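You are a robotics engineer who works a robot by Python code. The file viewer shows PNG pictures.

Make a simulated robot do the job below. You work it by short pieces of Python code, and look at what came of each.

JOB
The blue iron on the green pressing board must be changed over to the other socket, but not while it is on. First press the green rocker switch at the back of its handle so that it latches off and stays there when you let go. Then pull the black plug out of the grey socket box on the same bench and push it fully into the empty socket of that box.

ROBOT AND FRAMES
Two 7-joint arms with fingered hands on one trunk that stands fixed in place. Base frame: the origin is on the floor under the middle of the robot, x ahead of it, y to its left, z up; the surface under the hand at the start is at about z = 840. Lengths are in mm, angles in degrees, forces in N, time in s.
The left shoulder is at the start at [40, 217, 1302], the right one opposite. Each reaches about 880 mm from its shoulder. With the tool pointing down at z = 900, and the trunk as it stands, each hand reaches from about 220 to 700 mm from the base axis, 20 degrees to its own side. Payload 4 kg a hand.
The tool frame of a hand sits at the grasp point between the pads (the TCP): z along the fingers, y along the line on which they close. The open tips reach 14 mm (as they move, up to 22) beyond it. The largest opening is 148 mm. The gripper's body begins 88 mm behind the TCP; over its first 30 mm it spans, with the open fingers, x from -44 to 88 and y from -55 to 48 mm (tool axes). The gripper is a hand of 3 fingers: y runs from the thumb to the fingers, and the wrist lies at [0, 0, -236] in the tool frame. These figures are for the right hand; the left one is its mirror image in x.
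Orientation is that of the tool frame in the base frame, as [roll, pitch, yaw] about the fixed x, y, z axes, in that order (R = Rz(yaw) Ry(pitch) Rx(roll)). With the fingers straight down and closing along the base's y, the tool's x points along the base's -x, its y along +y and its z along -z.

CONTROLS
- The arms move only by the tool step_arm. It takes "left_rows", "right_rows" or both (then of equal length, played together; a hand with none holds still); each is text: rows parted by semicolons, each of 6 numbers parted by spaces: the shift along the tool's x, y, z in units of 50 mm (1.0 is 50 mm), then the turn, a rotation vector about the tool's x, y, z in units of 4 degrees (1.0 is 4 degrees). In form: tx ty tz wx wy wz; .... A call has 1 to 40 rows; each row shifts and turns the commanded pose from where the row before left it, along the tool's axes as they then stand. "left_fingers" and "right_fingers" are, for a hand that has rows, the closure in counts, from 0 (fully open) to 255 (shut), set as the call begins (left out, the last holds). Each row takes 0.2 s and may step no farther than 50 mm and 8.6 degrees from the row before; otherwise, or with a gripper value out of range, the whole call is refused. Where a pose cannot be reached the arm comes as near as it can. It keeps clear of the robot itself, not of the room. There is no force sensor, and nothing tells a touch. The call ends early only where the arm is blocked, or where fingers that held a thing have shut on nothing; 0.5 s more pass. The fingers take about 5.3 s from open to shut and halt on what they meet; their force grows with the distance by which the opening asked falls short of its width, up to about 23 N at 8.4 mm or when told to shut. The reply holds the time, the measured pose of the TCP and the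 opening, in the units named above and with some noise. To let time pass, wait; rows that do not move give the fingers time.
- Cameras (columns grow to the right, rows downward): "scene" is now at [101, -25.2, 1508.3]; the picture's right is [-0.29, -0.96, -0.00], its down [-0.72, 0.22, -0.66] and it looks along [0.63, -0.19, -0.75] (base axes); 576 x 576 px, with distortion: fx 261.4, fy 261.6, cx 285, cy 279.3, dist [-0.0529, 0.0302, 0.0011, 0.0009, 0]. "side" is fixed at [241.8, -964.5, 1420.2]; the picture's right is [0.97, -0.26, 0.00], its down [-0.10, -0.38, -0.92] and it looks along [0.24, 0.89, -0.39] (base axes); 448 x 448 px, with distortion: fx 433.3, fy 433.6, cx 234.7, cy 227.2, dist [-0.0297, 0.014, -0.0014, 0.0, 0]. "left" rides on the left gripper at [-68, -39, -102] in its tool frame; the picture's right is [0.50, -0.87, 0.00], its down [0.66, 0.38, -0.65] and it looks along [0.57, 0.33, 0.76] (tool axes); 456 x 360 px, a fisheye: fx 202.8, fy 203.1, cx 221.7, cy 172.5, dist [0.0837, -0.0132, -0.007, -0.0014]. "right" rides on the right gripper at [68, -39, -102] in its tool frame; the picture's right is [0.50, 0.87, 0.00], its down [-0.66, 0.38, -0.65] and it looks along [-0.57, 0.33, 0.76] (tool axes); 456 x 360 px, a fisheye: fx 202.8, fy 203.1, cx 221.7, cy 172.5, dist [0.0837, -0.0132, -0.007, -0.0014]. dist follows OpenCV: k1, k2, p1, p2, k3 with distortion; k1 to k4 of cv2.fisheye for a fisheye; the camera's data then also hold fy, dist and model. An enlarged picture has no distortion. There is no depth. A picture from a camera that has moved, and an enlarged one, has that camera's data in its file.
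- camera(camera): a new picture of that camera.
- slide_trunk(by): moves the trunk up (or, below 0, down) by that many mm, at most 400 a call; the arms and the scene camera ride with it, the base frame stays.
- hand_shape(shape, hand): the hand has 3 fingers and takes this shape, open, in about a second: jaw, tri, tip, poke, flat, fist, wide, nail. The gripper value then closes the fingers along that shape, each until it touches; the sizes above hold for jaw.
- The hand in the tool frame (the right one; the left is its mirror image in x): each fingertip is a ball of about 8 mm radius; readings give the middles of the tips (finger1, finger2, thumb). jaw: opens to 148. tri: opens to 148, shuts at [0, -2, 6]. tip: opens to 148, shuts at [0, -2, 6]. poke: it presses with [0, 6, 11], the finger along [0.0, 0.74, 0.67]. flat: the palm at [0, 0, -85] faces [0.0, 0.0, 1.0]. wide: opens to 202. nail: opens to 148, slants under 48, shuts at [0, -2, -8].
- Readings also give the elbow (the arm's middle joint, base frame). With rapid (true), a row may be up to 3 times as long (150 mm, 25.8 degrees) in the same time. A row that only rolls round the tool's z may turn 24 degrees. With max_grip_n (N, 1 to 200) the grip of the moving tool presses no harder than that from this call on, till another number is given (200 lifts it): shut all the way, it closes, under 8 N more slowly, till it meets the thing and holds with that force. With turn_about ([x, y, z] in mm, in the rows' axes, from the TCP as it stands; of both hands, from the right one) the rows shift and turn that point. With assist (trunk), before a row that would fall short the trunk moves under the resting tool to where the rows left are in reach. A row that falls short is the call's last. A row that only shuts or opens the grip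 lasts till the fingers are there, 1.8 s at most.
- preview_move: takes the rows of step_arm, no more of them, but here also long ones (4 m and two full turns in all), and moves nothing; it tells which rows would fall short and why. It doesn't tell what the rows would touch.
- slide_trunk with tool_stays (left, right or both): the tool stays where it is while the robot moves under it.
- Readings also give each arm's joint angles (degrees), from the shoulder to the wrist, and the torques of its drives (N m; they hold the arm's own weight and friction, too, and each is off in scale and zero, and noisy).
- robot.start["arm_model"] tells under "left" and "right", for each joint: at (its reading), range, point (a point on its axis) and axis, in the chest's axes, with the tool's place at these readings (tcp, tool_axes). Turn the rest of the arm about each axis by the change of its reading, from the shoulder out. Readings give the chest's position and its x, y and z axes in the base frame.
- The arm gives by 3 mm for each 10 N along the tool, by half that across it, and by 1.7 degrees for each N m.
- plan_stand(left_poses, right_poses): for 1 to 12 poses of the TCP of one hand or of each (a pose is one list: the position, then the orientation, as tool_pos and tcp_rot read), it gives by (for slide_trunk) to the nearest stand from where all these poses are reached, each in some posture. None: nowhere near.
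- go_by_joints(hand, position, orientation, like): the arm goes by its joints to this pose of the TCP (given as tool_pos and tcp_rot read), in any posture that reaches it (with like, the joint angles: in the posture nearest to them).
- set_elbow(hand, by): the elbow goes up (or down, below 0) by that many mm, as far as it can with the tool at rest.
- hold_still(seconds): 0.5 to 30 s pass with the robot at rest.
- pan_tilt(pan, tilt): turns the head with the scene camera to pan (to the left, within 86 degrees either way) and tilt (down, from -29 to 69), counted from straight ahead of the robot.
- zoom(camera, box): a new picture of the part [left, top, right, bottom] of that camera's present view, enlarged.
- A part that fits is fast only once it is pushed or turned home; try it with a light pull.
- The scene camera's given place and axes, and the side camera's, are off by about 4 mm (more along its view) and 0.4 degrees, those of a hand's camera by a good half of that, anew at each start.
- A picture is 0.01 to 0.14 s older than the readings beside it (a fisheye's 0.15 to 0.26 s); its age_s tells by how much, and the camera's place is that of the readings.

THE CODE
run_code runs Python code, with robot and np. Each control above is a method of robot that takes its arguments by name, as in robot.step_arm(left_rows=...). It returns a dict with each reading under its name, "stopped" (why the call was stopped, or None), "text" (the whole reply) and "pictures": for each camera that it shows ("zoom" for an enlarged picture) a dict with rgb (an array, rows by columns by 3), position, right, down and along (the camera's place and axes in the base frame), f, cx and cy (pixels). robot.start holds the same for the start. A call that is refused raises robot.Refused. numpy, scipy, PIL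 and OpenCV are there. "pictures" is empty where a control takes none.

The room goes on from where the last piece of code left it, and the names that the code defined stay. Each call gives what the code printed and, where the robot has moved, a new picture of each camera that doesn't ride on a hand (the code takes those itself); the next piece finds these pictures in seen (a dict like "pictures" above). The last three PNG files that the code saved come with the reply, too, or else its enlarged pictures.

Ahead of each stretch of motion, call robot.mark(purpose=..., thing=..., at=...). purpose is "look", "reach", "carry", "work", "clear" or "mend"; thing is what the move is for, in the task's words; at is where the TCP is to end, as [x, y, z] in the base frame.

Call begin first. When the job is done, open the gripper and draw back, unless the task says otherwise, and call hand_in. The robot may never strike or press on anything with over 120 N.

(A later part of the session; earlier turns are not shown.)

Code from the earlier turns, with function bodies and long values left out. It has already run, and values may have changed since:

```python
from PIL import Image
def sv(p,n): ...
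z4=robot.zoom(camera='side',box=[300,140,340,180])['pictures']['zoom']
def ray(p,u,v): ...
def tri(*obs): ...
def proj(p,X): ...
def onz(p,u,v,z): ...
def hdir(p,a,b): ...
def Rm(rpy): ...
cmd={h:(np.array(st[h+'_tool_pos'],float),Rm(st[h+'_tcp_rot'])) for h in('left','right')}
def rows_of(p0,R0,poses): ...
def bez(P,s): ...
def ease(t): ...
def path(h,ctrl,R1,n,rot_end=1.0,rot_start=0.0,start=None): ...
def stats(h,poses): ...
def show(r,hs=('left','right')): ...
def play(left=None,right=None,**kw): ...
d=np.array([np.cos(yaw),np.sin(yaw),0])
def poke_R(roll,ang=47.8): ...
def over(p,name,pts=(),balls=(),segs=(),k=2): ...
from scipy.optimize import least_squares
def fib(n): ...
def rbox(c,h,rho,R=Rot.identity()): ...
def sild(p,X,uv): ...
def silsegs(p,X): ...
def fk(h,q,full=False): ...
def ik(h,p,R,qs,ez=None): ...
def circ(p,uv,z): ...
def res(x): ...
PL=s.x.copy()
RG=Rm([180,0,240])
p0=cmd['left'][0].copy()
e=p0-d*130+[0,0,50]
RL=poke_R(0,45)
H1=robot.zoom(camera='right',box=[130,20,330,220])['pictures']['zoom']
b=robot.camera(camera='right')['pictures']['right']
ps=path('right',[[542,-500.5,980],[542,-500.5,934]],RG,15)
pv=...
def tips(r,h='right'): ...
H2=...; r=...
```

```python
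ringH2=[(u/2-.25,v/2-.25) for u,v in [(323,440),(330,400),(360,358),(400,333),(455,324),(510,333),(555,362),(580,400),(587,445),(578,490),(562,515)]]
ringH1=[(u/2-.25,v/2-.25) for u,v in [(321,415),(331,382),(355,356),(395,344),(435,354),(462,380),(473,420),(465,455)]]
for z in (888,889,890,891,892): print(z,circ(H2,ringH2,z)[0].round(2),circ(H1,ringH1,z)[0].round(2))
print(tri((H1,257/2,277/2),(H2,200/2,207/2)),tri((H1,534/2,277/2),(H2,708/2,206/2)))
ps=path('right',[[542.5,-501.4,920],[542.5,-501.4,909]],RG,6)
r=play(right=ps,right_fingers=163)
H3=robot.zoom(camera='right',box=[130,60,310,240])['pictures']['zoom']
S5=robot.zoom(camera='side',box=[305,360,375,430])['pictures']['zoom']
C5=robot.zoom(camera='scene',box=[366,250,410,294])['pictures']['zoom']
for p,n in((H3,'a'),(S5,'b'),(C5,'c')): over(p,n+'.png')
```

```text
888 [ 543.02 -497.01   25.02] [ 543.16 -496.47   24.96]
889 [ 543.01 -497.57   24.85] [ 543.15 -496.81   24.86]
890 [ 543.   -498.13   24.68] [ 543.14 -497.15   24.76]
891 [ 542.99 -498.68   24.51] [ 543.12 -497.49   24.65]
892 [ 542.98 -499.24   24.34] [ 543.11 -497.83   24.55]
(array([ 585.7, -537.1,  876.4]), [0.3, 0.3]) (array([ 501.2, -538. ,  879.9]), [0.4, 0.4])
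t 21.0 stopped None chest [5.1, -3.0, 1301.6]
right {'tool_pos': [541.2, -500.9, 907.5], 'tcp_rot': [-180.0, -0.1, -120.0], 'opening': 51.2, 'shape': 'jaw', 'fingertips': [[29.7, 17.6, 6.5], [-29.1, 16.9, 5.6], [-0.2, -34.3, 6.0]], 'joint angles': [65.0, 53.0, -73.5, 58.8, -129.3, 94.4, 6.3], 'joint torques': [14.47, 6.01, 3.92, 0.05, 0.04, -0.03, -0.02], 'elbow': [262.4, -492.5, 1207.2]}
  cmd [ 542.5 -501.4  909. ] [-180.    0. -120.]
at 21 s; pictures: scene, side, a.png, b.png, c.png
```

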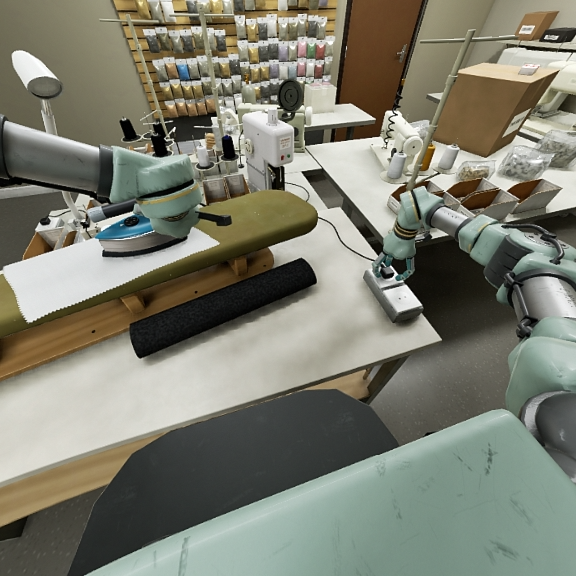

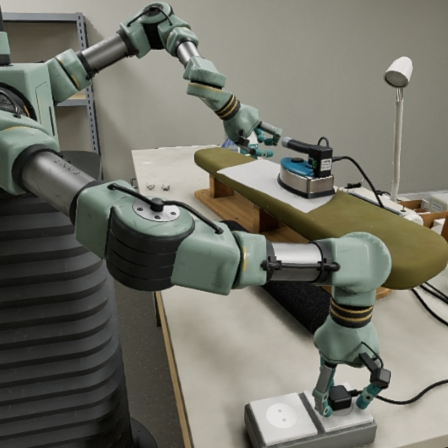

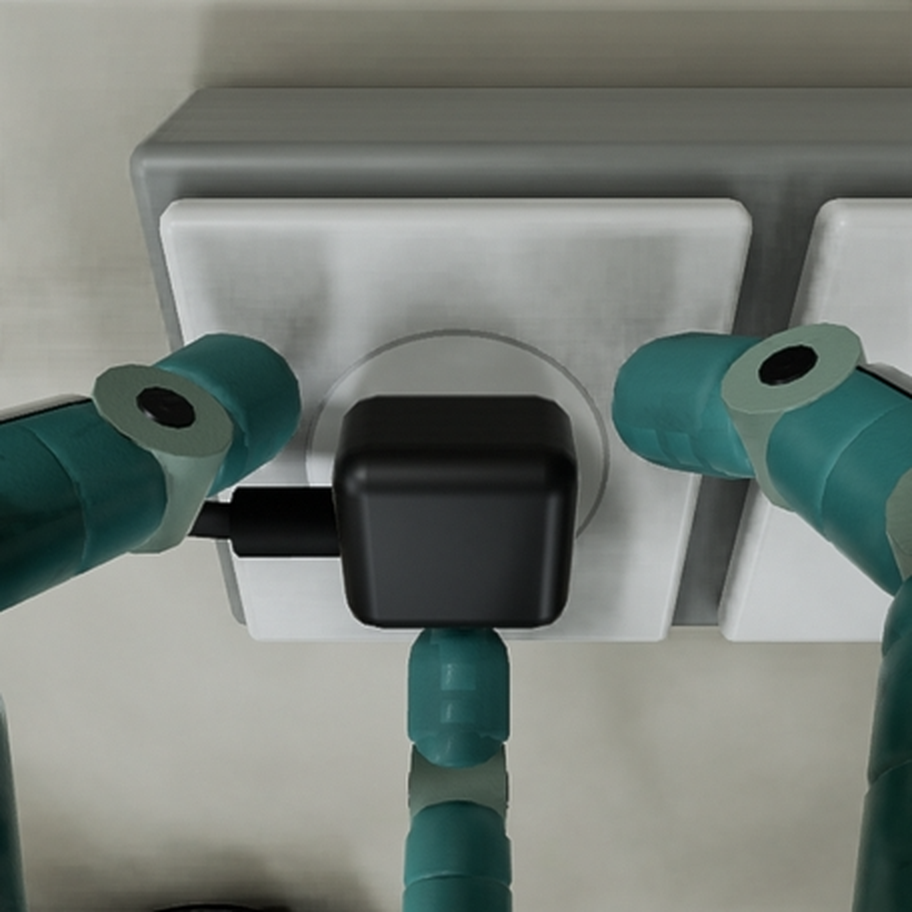

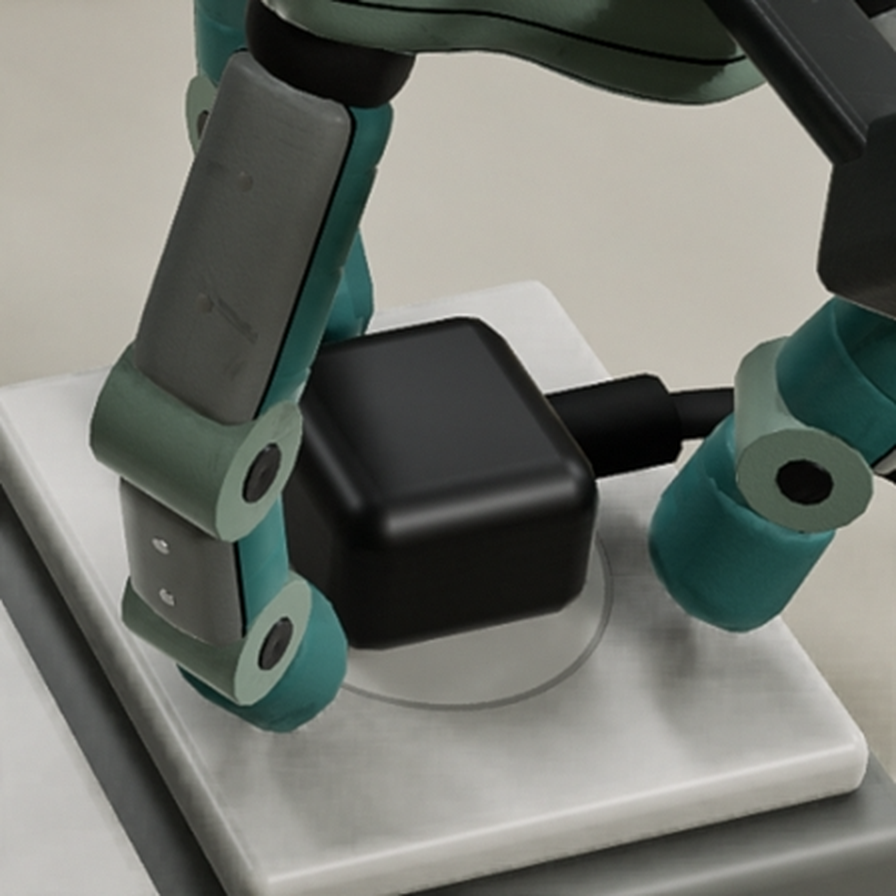

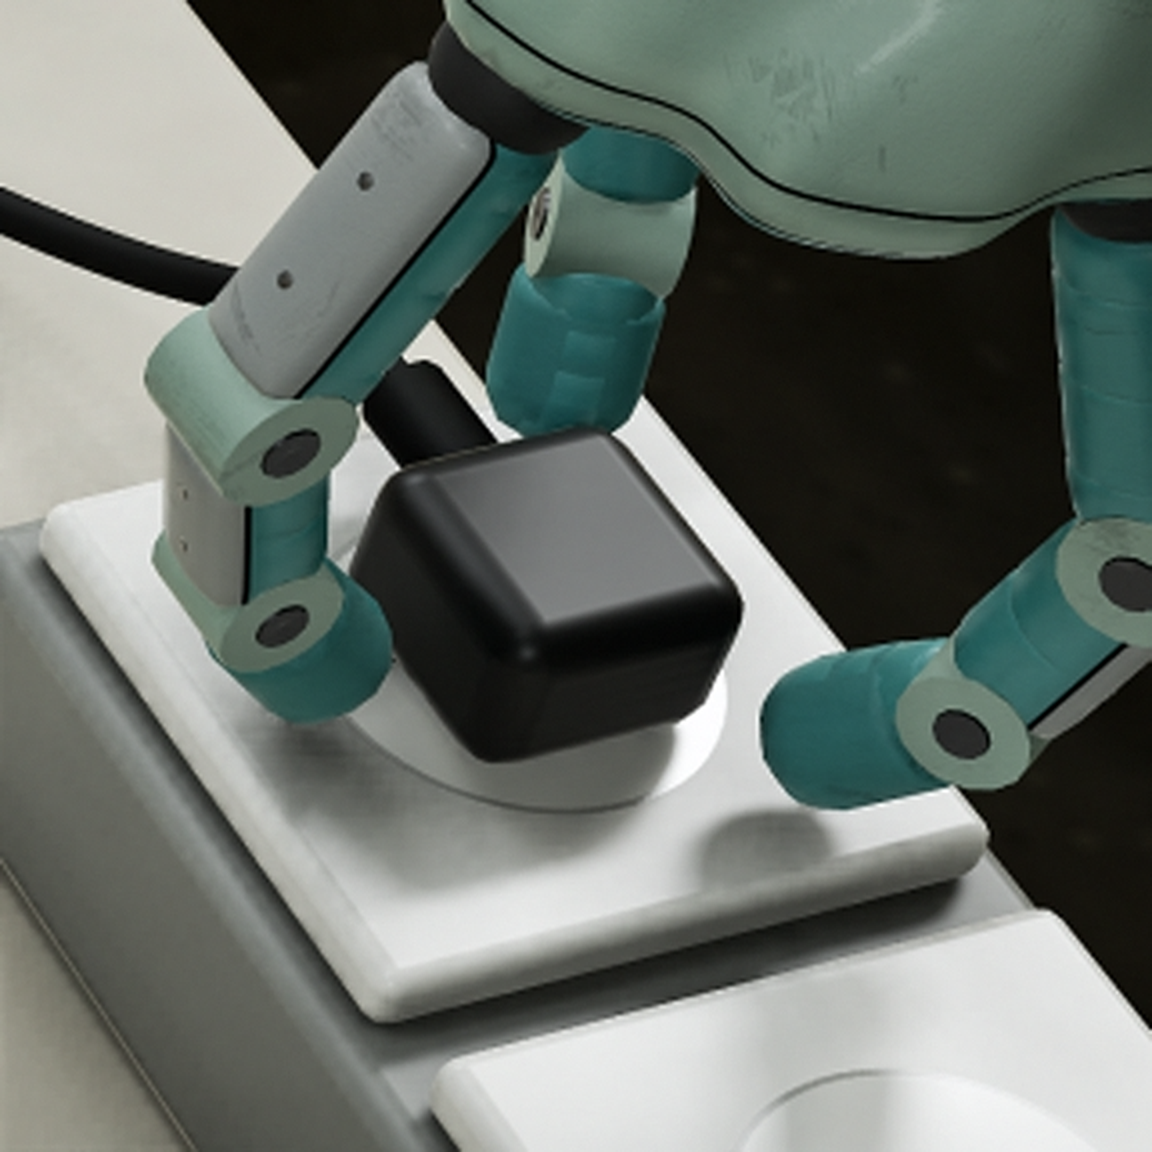

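```python
r_free=r
g=np.array([542.5,-500.6,908.0])
r=play(right=[(g,RG)]*5,right_fingers=255)
r_grip=r
def looks(sb=[305,360,375,430],cb=[366,250,410,294],hb=[130,60,310,240]):
    H=robot.zoom(camera='right',box=hb)['pictures']['zoom']
    S=robot.zoom(camera='side',box=sb)['pictures']['zoom']
    Cc=robot.zoom(camera='scene',box=cb)['pictures']['zoom']
    for p,n in((H,'a'),(S,'b'),(Cc,'c')): over(p,n+'.png',k=2 if n!='c' else 1)
    return H,S,Cc
H4,S6,C6=looks()
```

```text
t 22.4 stopped None chest [5.5, -3.1, 1301.6]
right {'tool_pos': [542.6, -501.1, 906.8], 'tcp_rot': [-179.8, -0.1, -119.8], 'opening': 36.9, 'shape': 'jaw', 'fingertips': [[22.6, 13.6, 5.2], [-20.7, 13.0, 5.2], [0.3, -26.2, 6.0]], 'joint angles': [64.8, 53.0, -73.5, 59.0, -129.4, 94.1, 6.6], 'joint torques': [14.27, 7.6, 3.68, 0.33, 0.04, 0.27, 0.01], 'elbow': [264.0, -489.3, 1203.9]}
  cmd [ 542.5 -500.6  908. ] [ 180.    0. -120.]
at 22 s; pictures: scene, side, a.png, b.png, c.png
```

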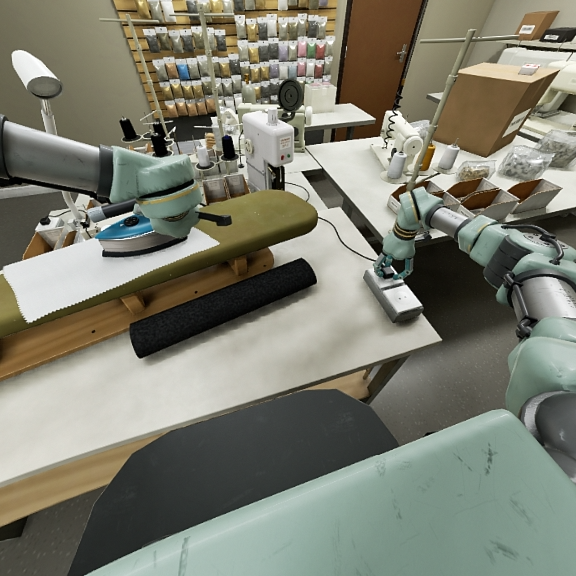

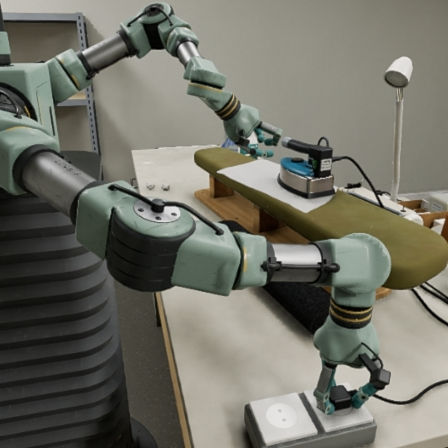

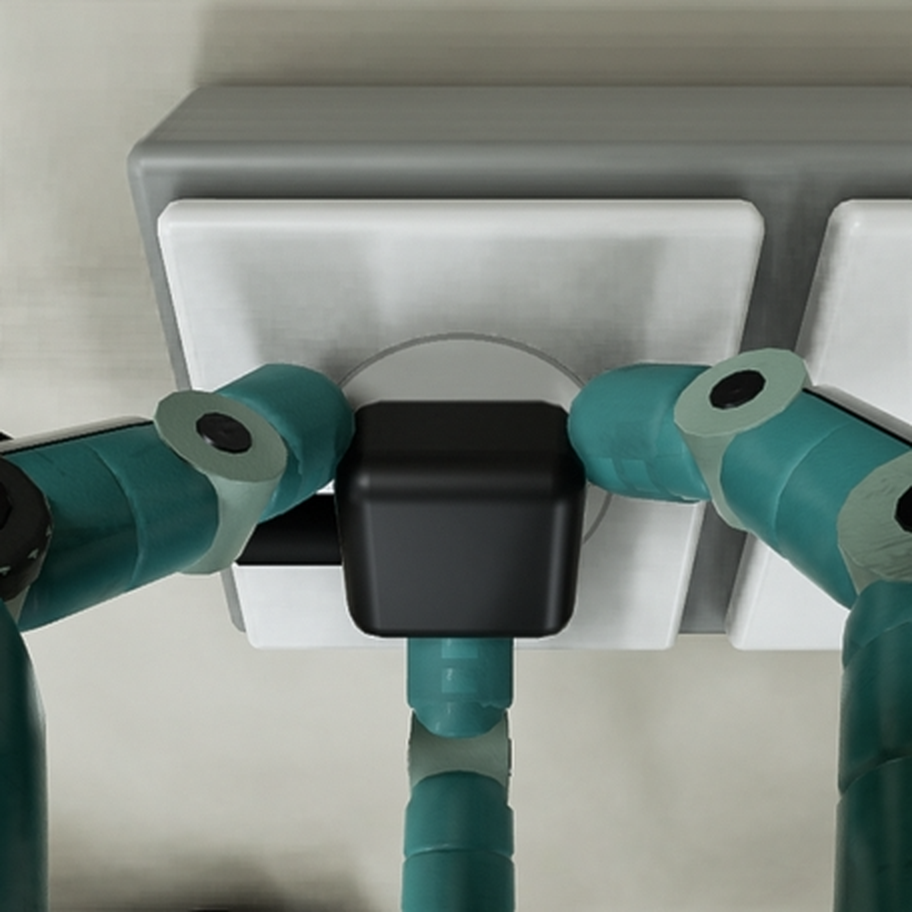

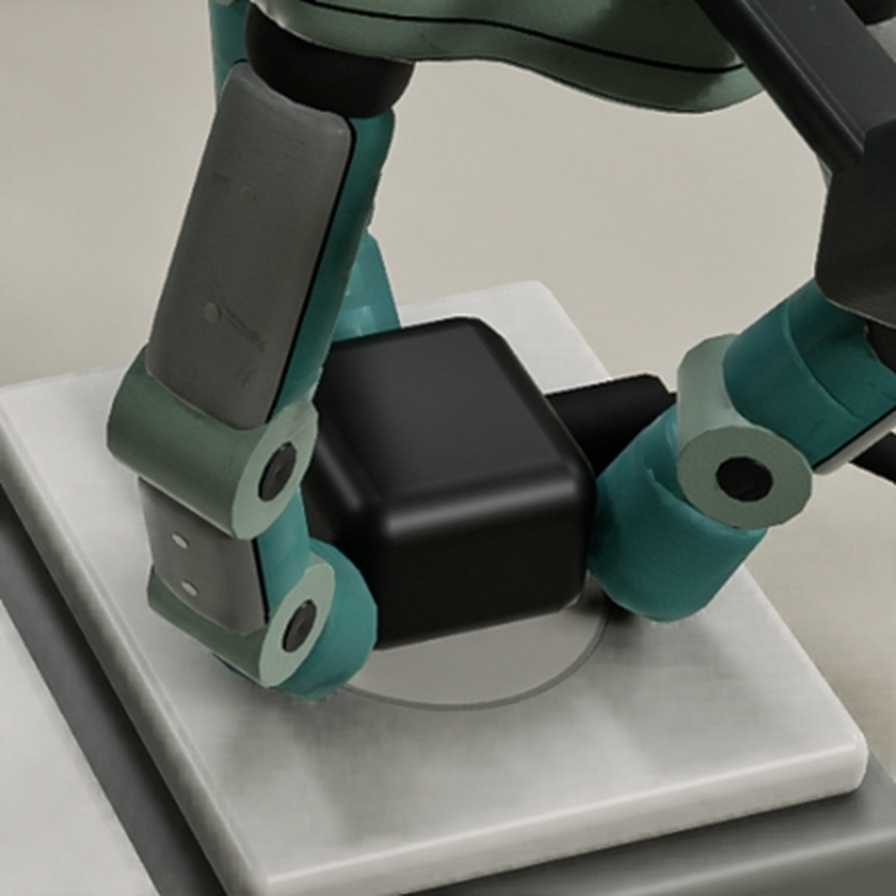

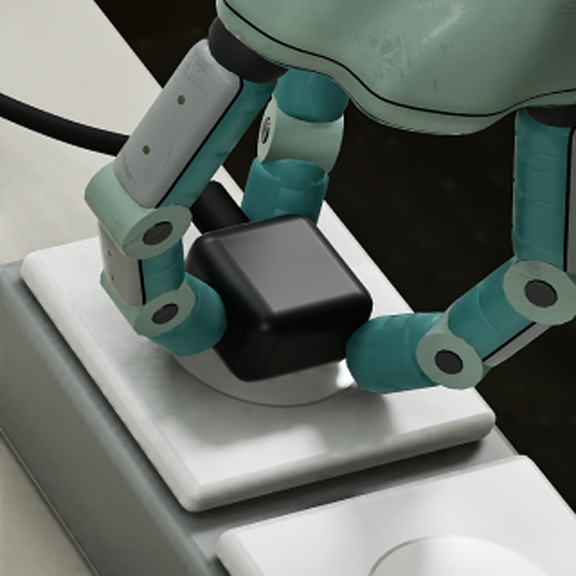

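```python
robot.mark(purpose='work',thing='black plug',at=(g+[0,0,38]).tolist())
r=play(right=[(g+[0,0,s],RG) for s in(0.5,1.5,3,5,7,9,11,13)])
H5,S7,C7=looks()
```

```text
t 24.7 stopped None chest [5.4, -2.2, 1301.8]
right {'tool_pos': [542.3, -500.9, 923.1], 'tcp_rot': [-179.9, 0.0, -120.2], 'opening': 36.9, 'shape': 'jaw', 'fingertips': [[22.0, 15.0, 4.5], [-20.8, 11.9, 4.6], [-0.7, -24.9, 4.7]], 'joint angles': [66.5, 53.7, -73.9, 59.8, -129.5, 96.0, 6.0], 'joint torques': [15.19, 6.74, 3.41, -0.24, -0.24, -0.03, -0.06], 'elbow': [262.4, -495.7, 1214.5]}
  cmd [ 542.5 -500.6  921. ] [ 180.    0. -120.]
at 25 s; pictures: scene, side, a.png, b.png, c.png
```

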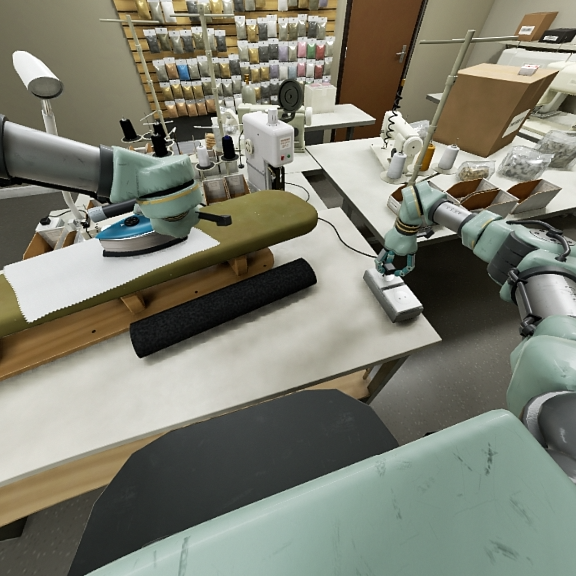

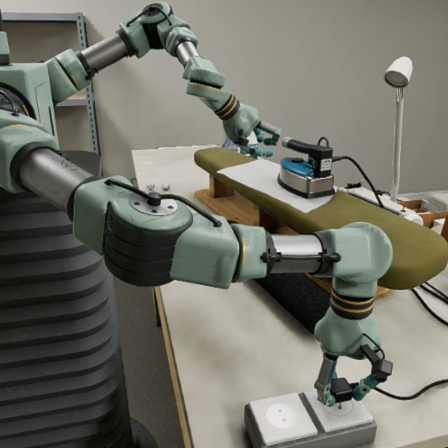

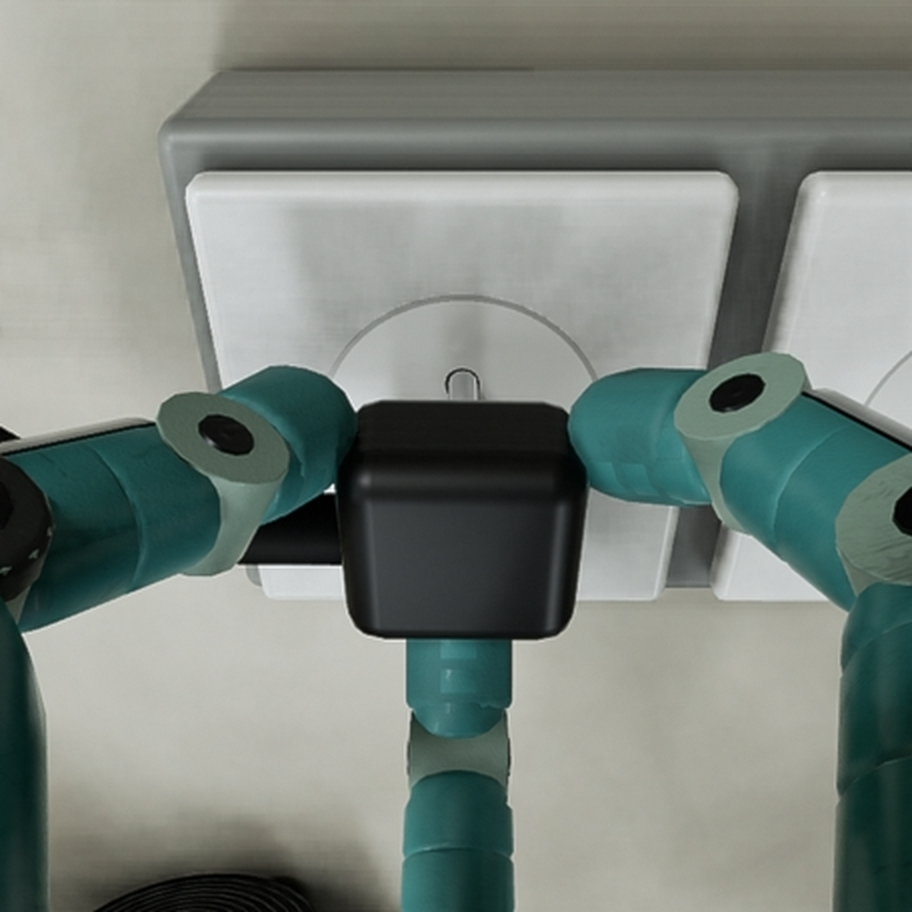

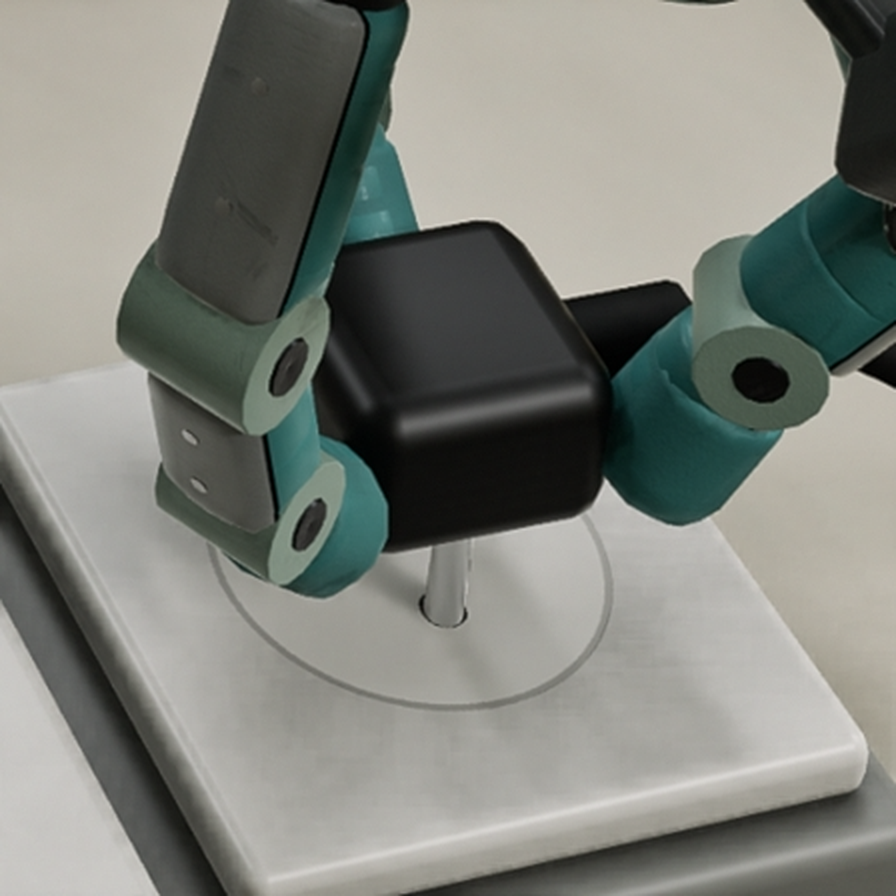

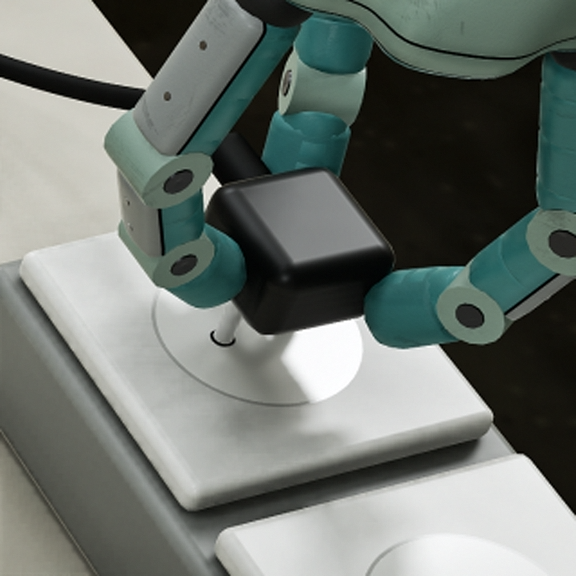

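```python
r_out=r
g2=g+[-94.1,0.3,0]
robot.mark(purpose='carry',thing='black plug',at=g2.tolist())
ps=[(g+[0,0,s],RG) for s in(16,21,27)]
ps+=[(bez([g+[0,0,27],g+[0,0,52],g2+[0,0,52],g2+[0,0,27]],s),RG) for s in(0.1,0.22,0.36,0.5,0.64,0.77,0.87,0.94,0.98,1)]
r=play(right=ps)
SB=[252,368,322,438];CB=[378,272,422,316]
H6,S8,C8=looks(SB,CB)
```

```text
t 27.8 stopped None chest [5.4, -3.2, 1300.6]
right {'tool_pos': [448.4, -499.0, 935.9], 'tcp_rot': [-179.9, 0.0, -120.0], 'opening': 36.9, 'shape': 'jaw', 'fingertips': [[21.8, 13.9, 5.1], [-21.0, 13.2, 3.9], [0.5, -25.0, 6.4]], 'joint angles': [59.9, 70.2, -72.4, 88.4, -128.2, 94.1, 19.4], 'joint torques': [10.52, 8.15, 4.52, -0.07, 0.05, 0.04, 0.01], 'elbow': [176.7, -551.3, 1234.7]}
  cmd [ 448.4 -500.3  935. ] [ 180.    0. -120.]
at 28 s; pictures: scene, side, a.png, b.png, c.png
```

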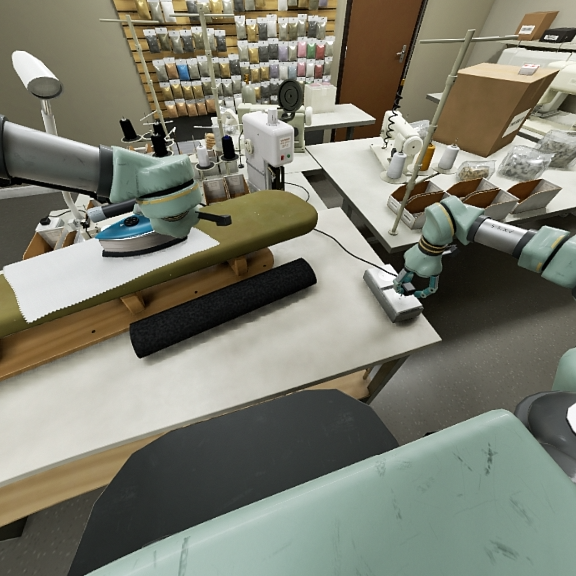

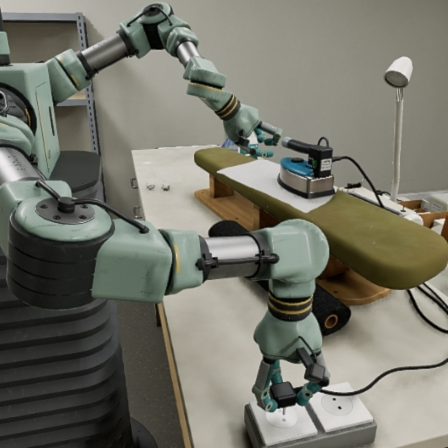

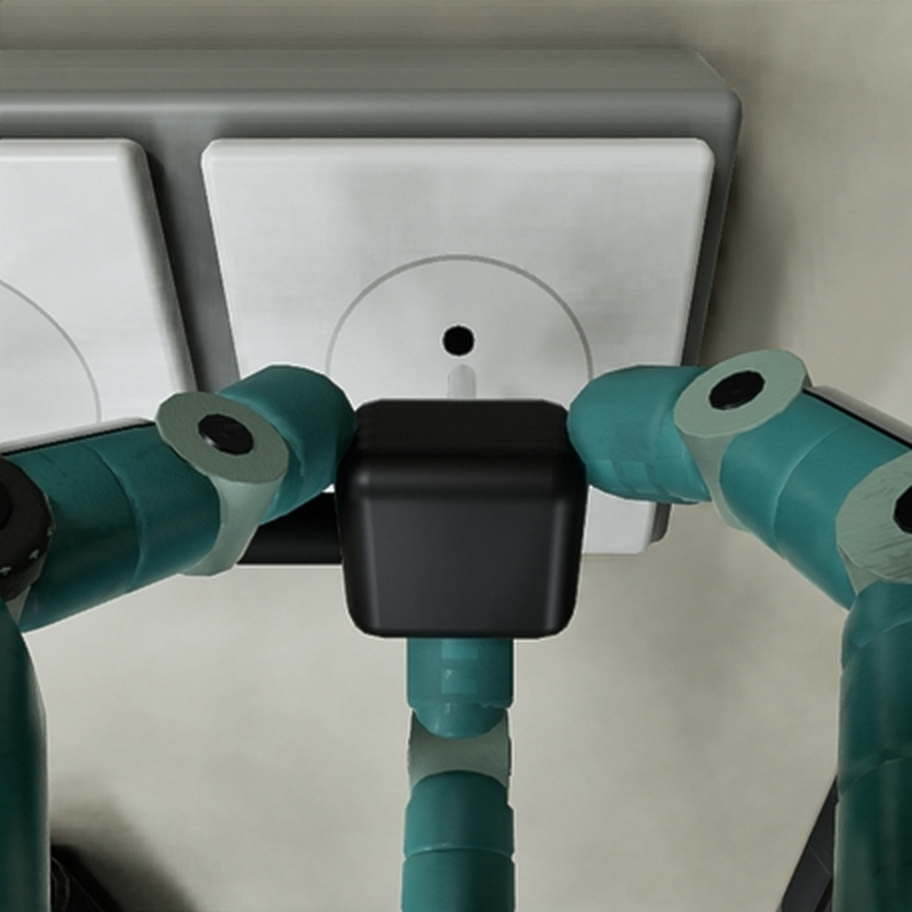

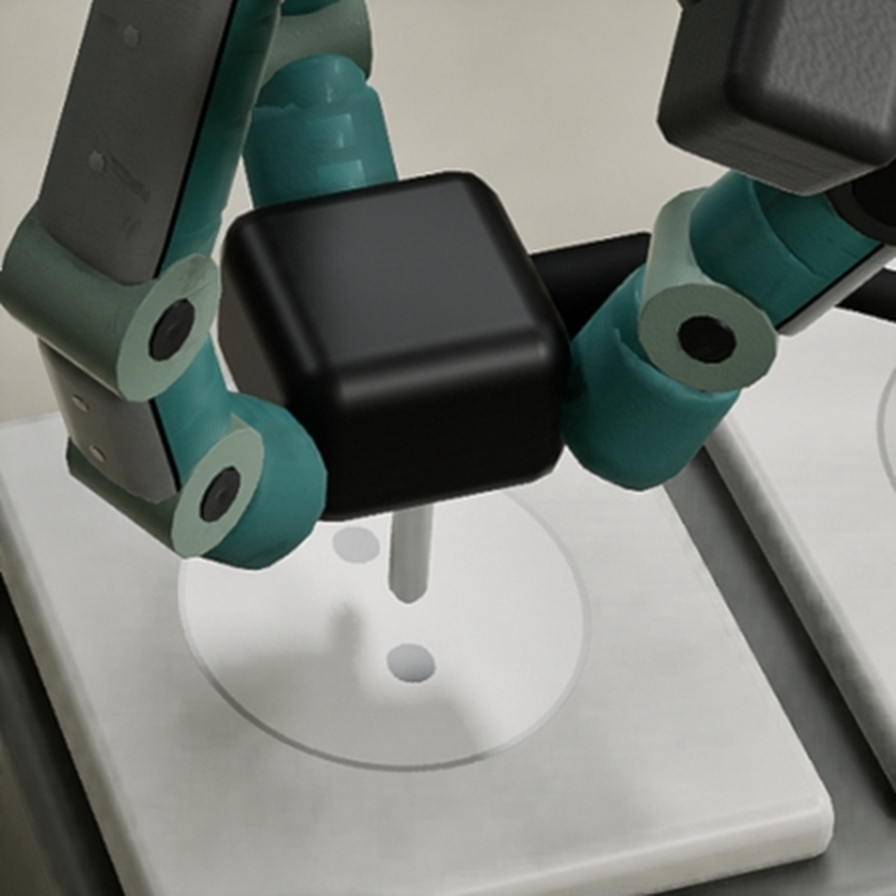

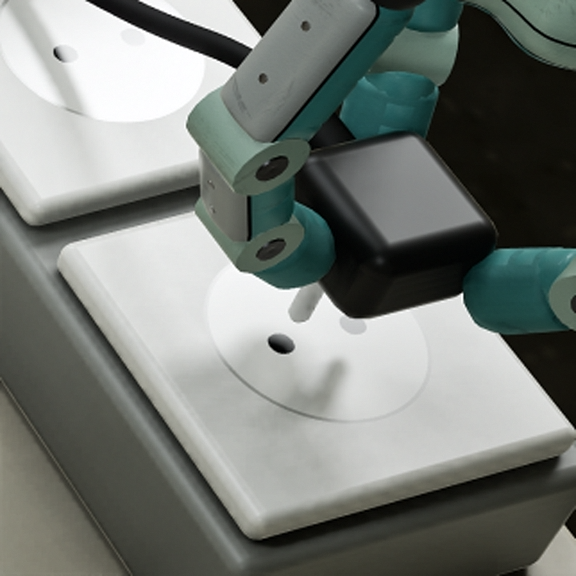

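```python
def pinoff(obs):
    Hs=[onz(p,*h,z) for p,h,t,z in obs]
    def f(dl): return np.concatenate([(proj(p,Hh+dl)-t)*((Hh-p['position'])@p['along'])/p['f'] for (p,h,t,z),Hh in zip(obs,Hs)])
    s=least_squares(f,[0,0,10.]);return s.x.round(2),s.fun.round(2)
h2=lambda u,v:(u/2-.25,v/2-.25)
print(pinoff([(S8,h2(411,663),h2(408,583),890.5),(C8,(281,343.5),(299,313),890.5),(H6,h2(458.5,340.5),h2(461,378),888)]))
def tl(r,X): return np.array(X)-np.array(r['right_tool_pos'])
print('now',tl(r,onz(H6,*h2(458.5,340.5),888)),'old socket',tl(r_out,onz(H5,*h2(463,384),888)))
print('ring top now',tl(r,onz(H6,*h2(459,257),888)),tl(r_out,onz(H5,*h2(463,297),888)),tl(r_grip,onz(H4,*h2(461,335),888)))
```

```text
(array([-0.67,  0.65, 12.62]), array([ 0.11, -0.13, -0.08,  0.01,  0.16, -0.14]))
now [  1.62412139  -6.91872635 -47.9       ] old socket [  1.430665    -5.36046687 -35.1       ]
ring top now [  1.47534101 -22.1080438  -47.9       ] [  1.37235681 -20.63001374 -35.1       ] [  1.57387773 -19.82480226 -18.8       ]
at 28 s; pictures: none, as the robot has not moved
```

```python
p0=cmd['right'][0].copy()
ps=[(p0+np.array([0.3,-1.2,-7.0])*s,RG) for s in(0.3,0.7,0.92,1)]
r=play(right=ps)
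H7,S9,C9=looks(SB,CB)
```

```text
t 29.0 stopped None chest [5.3, -3.1, 1300.6]
right {'tool_pos': [448.4, -501.4, 928.0], 'tcp_rot': [-179.9, 0.1, -119.9], 'opening': 37.0, 'shape': 'jaw', 'fingertips': [[22.3, 14.3, 6.0], [-21.0, 13.2, 3.9], [0.5, -25.0, 6.4]], 'joint angles': [59.0, 69.8, -72.4, 87.3, -127.9, 92.8, 19.2], 'joint torques': [11.4, 8.35, 4.46, 0.07, -0.02, 0.11, -0.04], 'elbow': [176.0, -549.4, 1231.8]}
  cmd [ 448.7 -501.5  928. ] [ 180.    0. -120.]
at 29 s; pictures: scene, side, a.png, b.png, c.png
```

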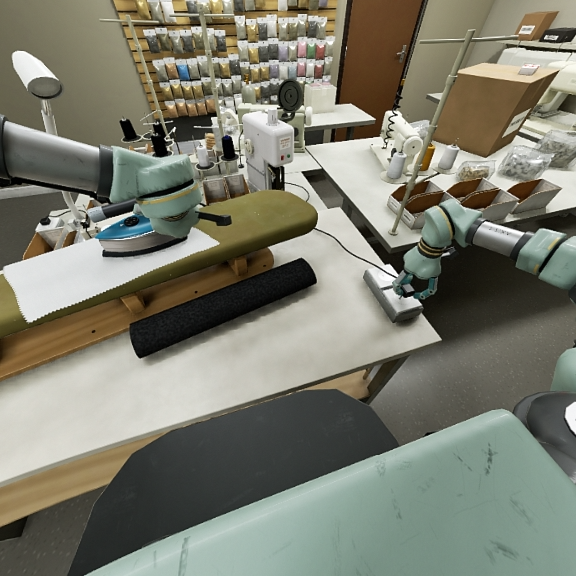

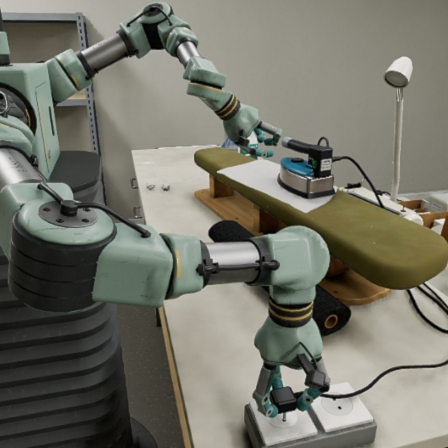

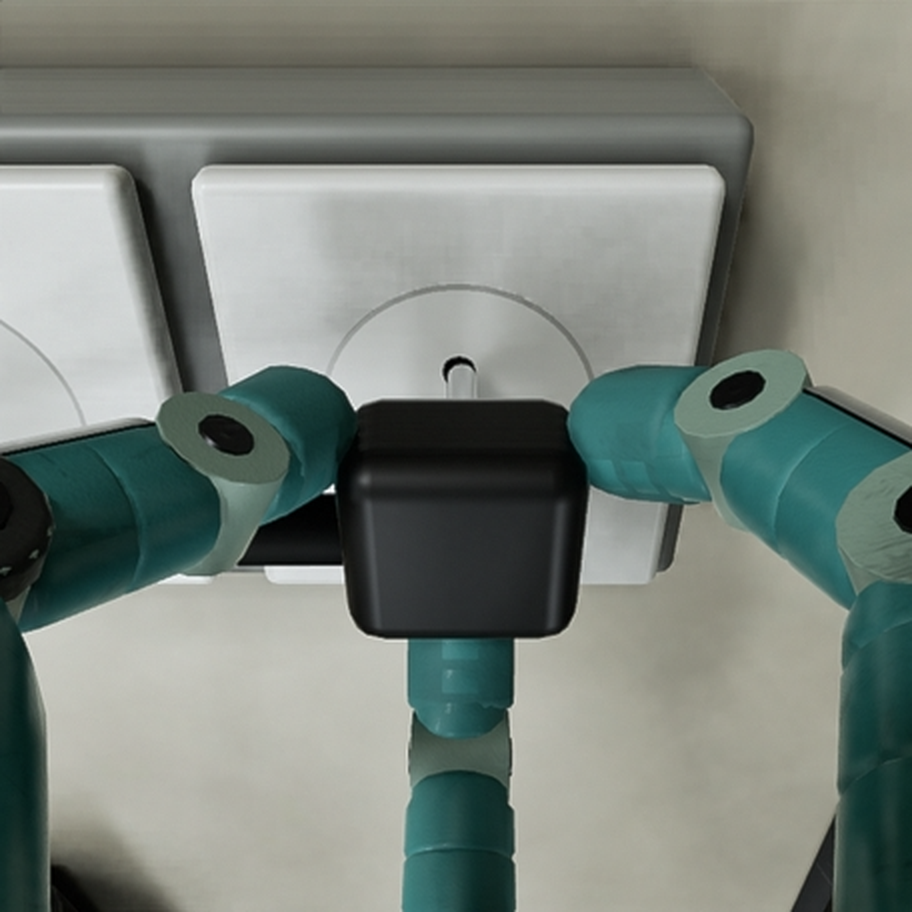

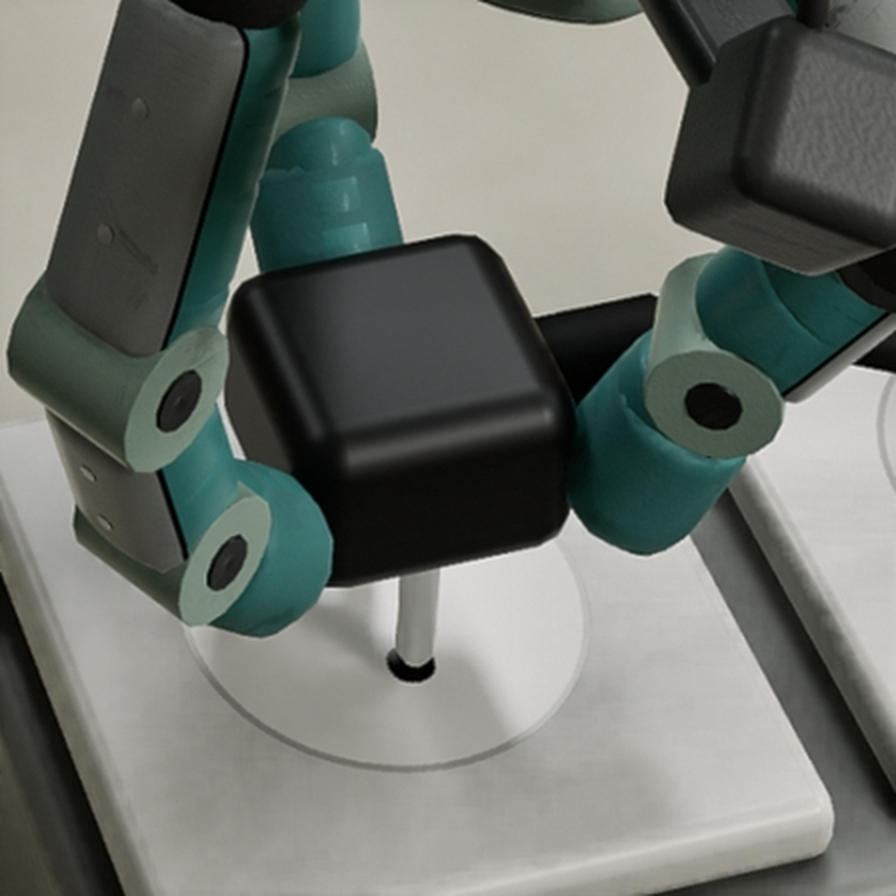

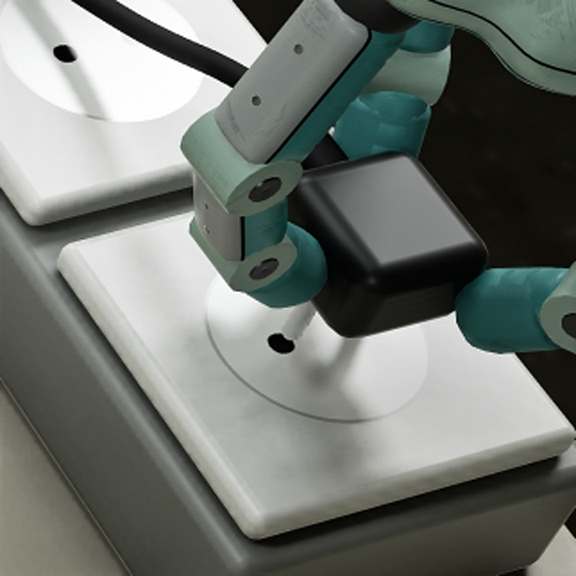

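```python
o,e=pinoff([(S9,h2(411,663),h2(414,648),890.5),(C9,(281,343.5),(293,331),890.5),(H7,h2(459,371.5),h2(461,378),888)]);print(o,e)
r_pre=r
p0=cmd['right'][0].copy(); cx=np.array([-o[0]*0.7,-o[1]*0.8,0])
robot.mark(purpose='work',thing='black plug',at=[448.7,-500.8,906.5])
ps=[(p0+cx+[0,0,-s],RG) for s in(0.7,1.8,3.2,5,7.5,10.5,13.5,16.5,19,21,23,24)]
r=play(right=ps)
H8,S10,C10=looks(SB,CB)
```

```text
[-0.33 -1.32  4.3 ] [ 0.05 -0.3   0.03  0.19 -0.04 -0.25]
t 31.8 stopped None chest [3.6, -0.9, 1301.3]
right {'tool_pos': [448.2, -499.8, 910.3], 'tcp_rot': [-179.7, 0.2, -120.1], 'opening': 37.3, 'shape': 'jaw', 'fingertips': [[22.1, 13.5, 5.1], [-20.8, 12.7, 5.9], [0.3, -24.7, 5.0]], 'joint angles': [56.8, 68.6, -72.2, 85.2, -127.4, 89.8, 19.7], 'joint torques': [5.78, 6.27, 1.8, -0.92, -0.34, -0.37, -0.08], 'elbow': [179.4, -544.2, 1222.4]}
  cmd [ 448.9 -500.4  904. ] [ 180.    0. -120.]
at 32 s; pictures: scene, side, a.png, b.png, c.png
```

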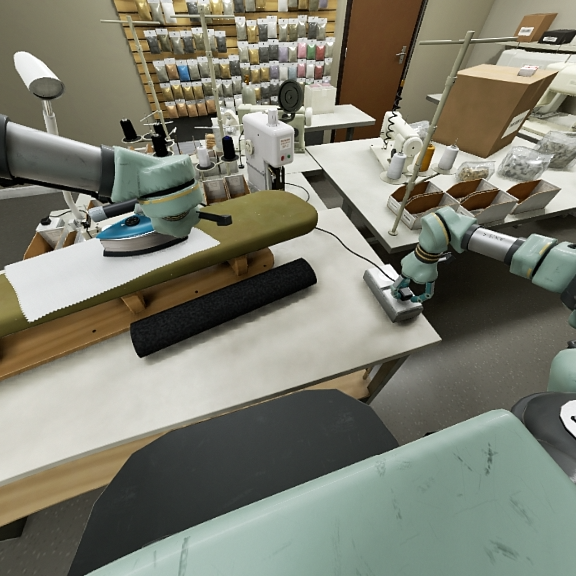

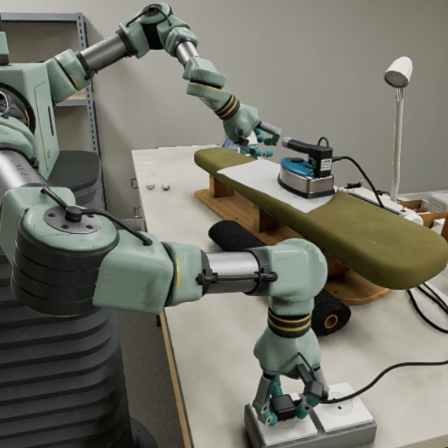

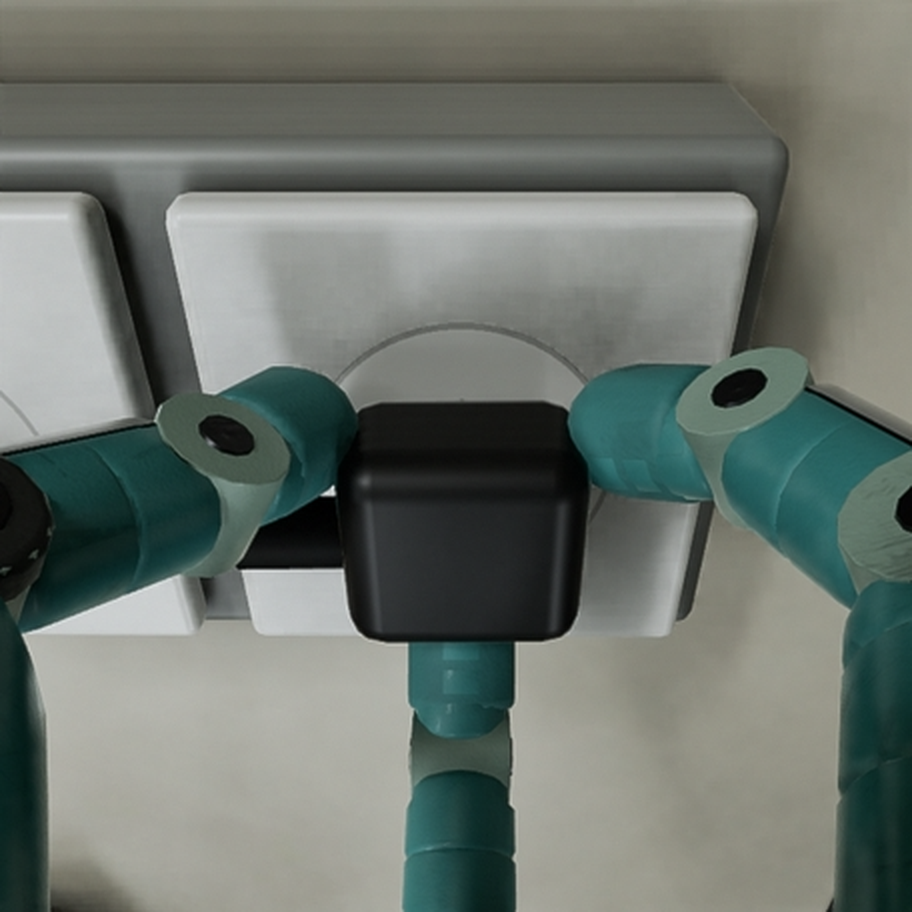

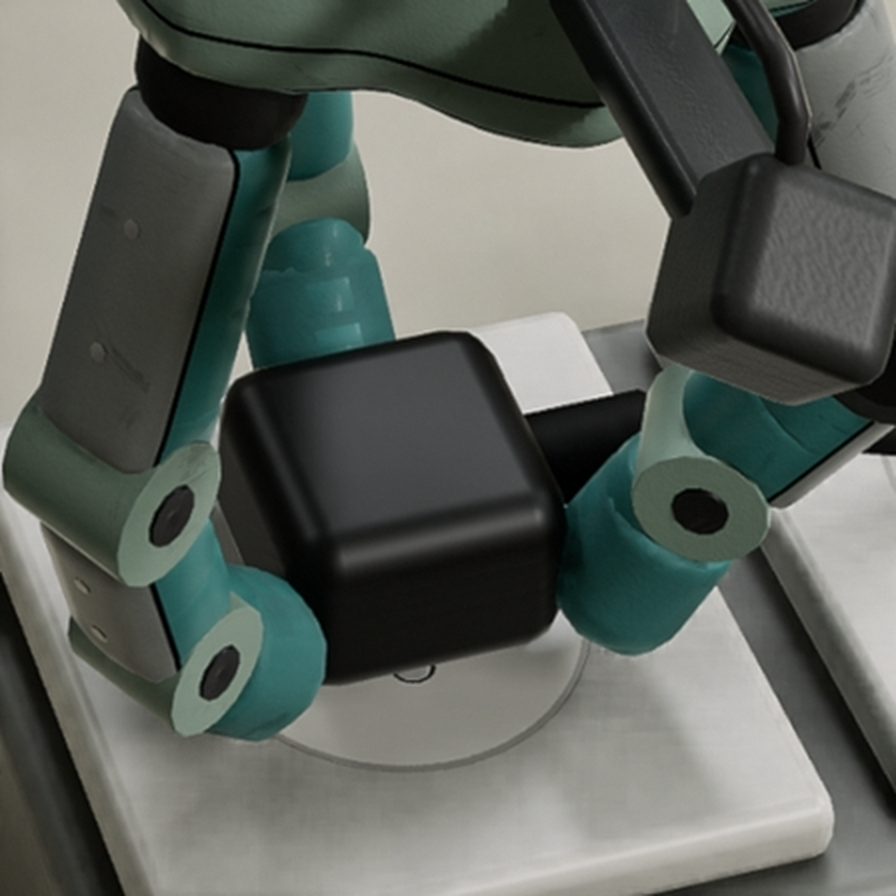

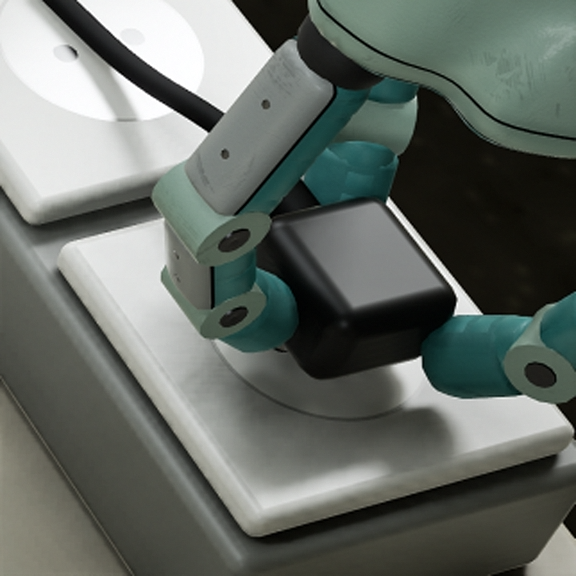

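```python
p0=cmd['right'][0].copy()
r=play(right=[(p0+[0,-0.04*s,-s],RG) for s in(1.2,2.8,4.4,6,7.2,8)])
H9,S11,C11=looks(SB,CB)
over(S11,'b.png',segs=silsegs(S11,rbox(PL[:3],PL[3:6],PL[6])+[443.4,-496.7,890.5]))
```

```text
t 33.2 stopped None chest [2.5, 1.2, 1299.4]
right {'tool_pos': [449.9, -500.1, 908.3], 'tcp_rot': [-179.6, 0.1, -120.0], 'opening': 37.9, 'shape': 'jaw', 'fingertips': [[23.2, 14.8, 4.9], [-19.9, 13.2, 4.2], [0.3, -24.7, 5.0]], 'joint angles': [56.4, 68.3, -72.1, 84.8, -127.4, 89.3, 19.9], 'joint torques': [2.72, 4.51, 0.13, -1.15, -0.34, -0.4, -0.06], 'elbow': [177.4, -546.5, 1220.6]}
  cmd [ 448.9 -500.8  896. ] [ 180.    0. -120.]
at 33 s; pictures: scene, side, a.png, c.png, b.png
```

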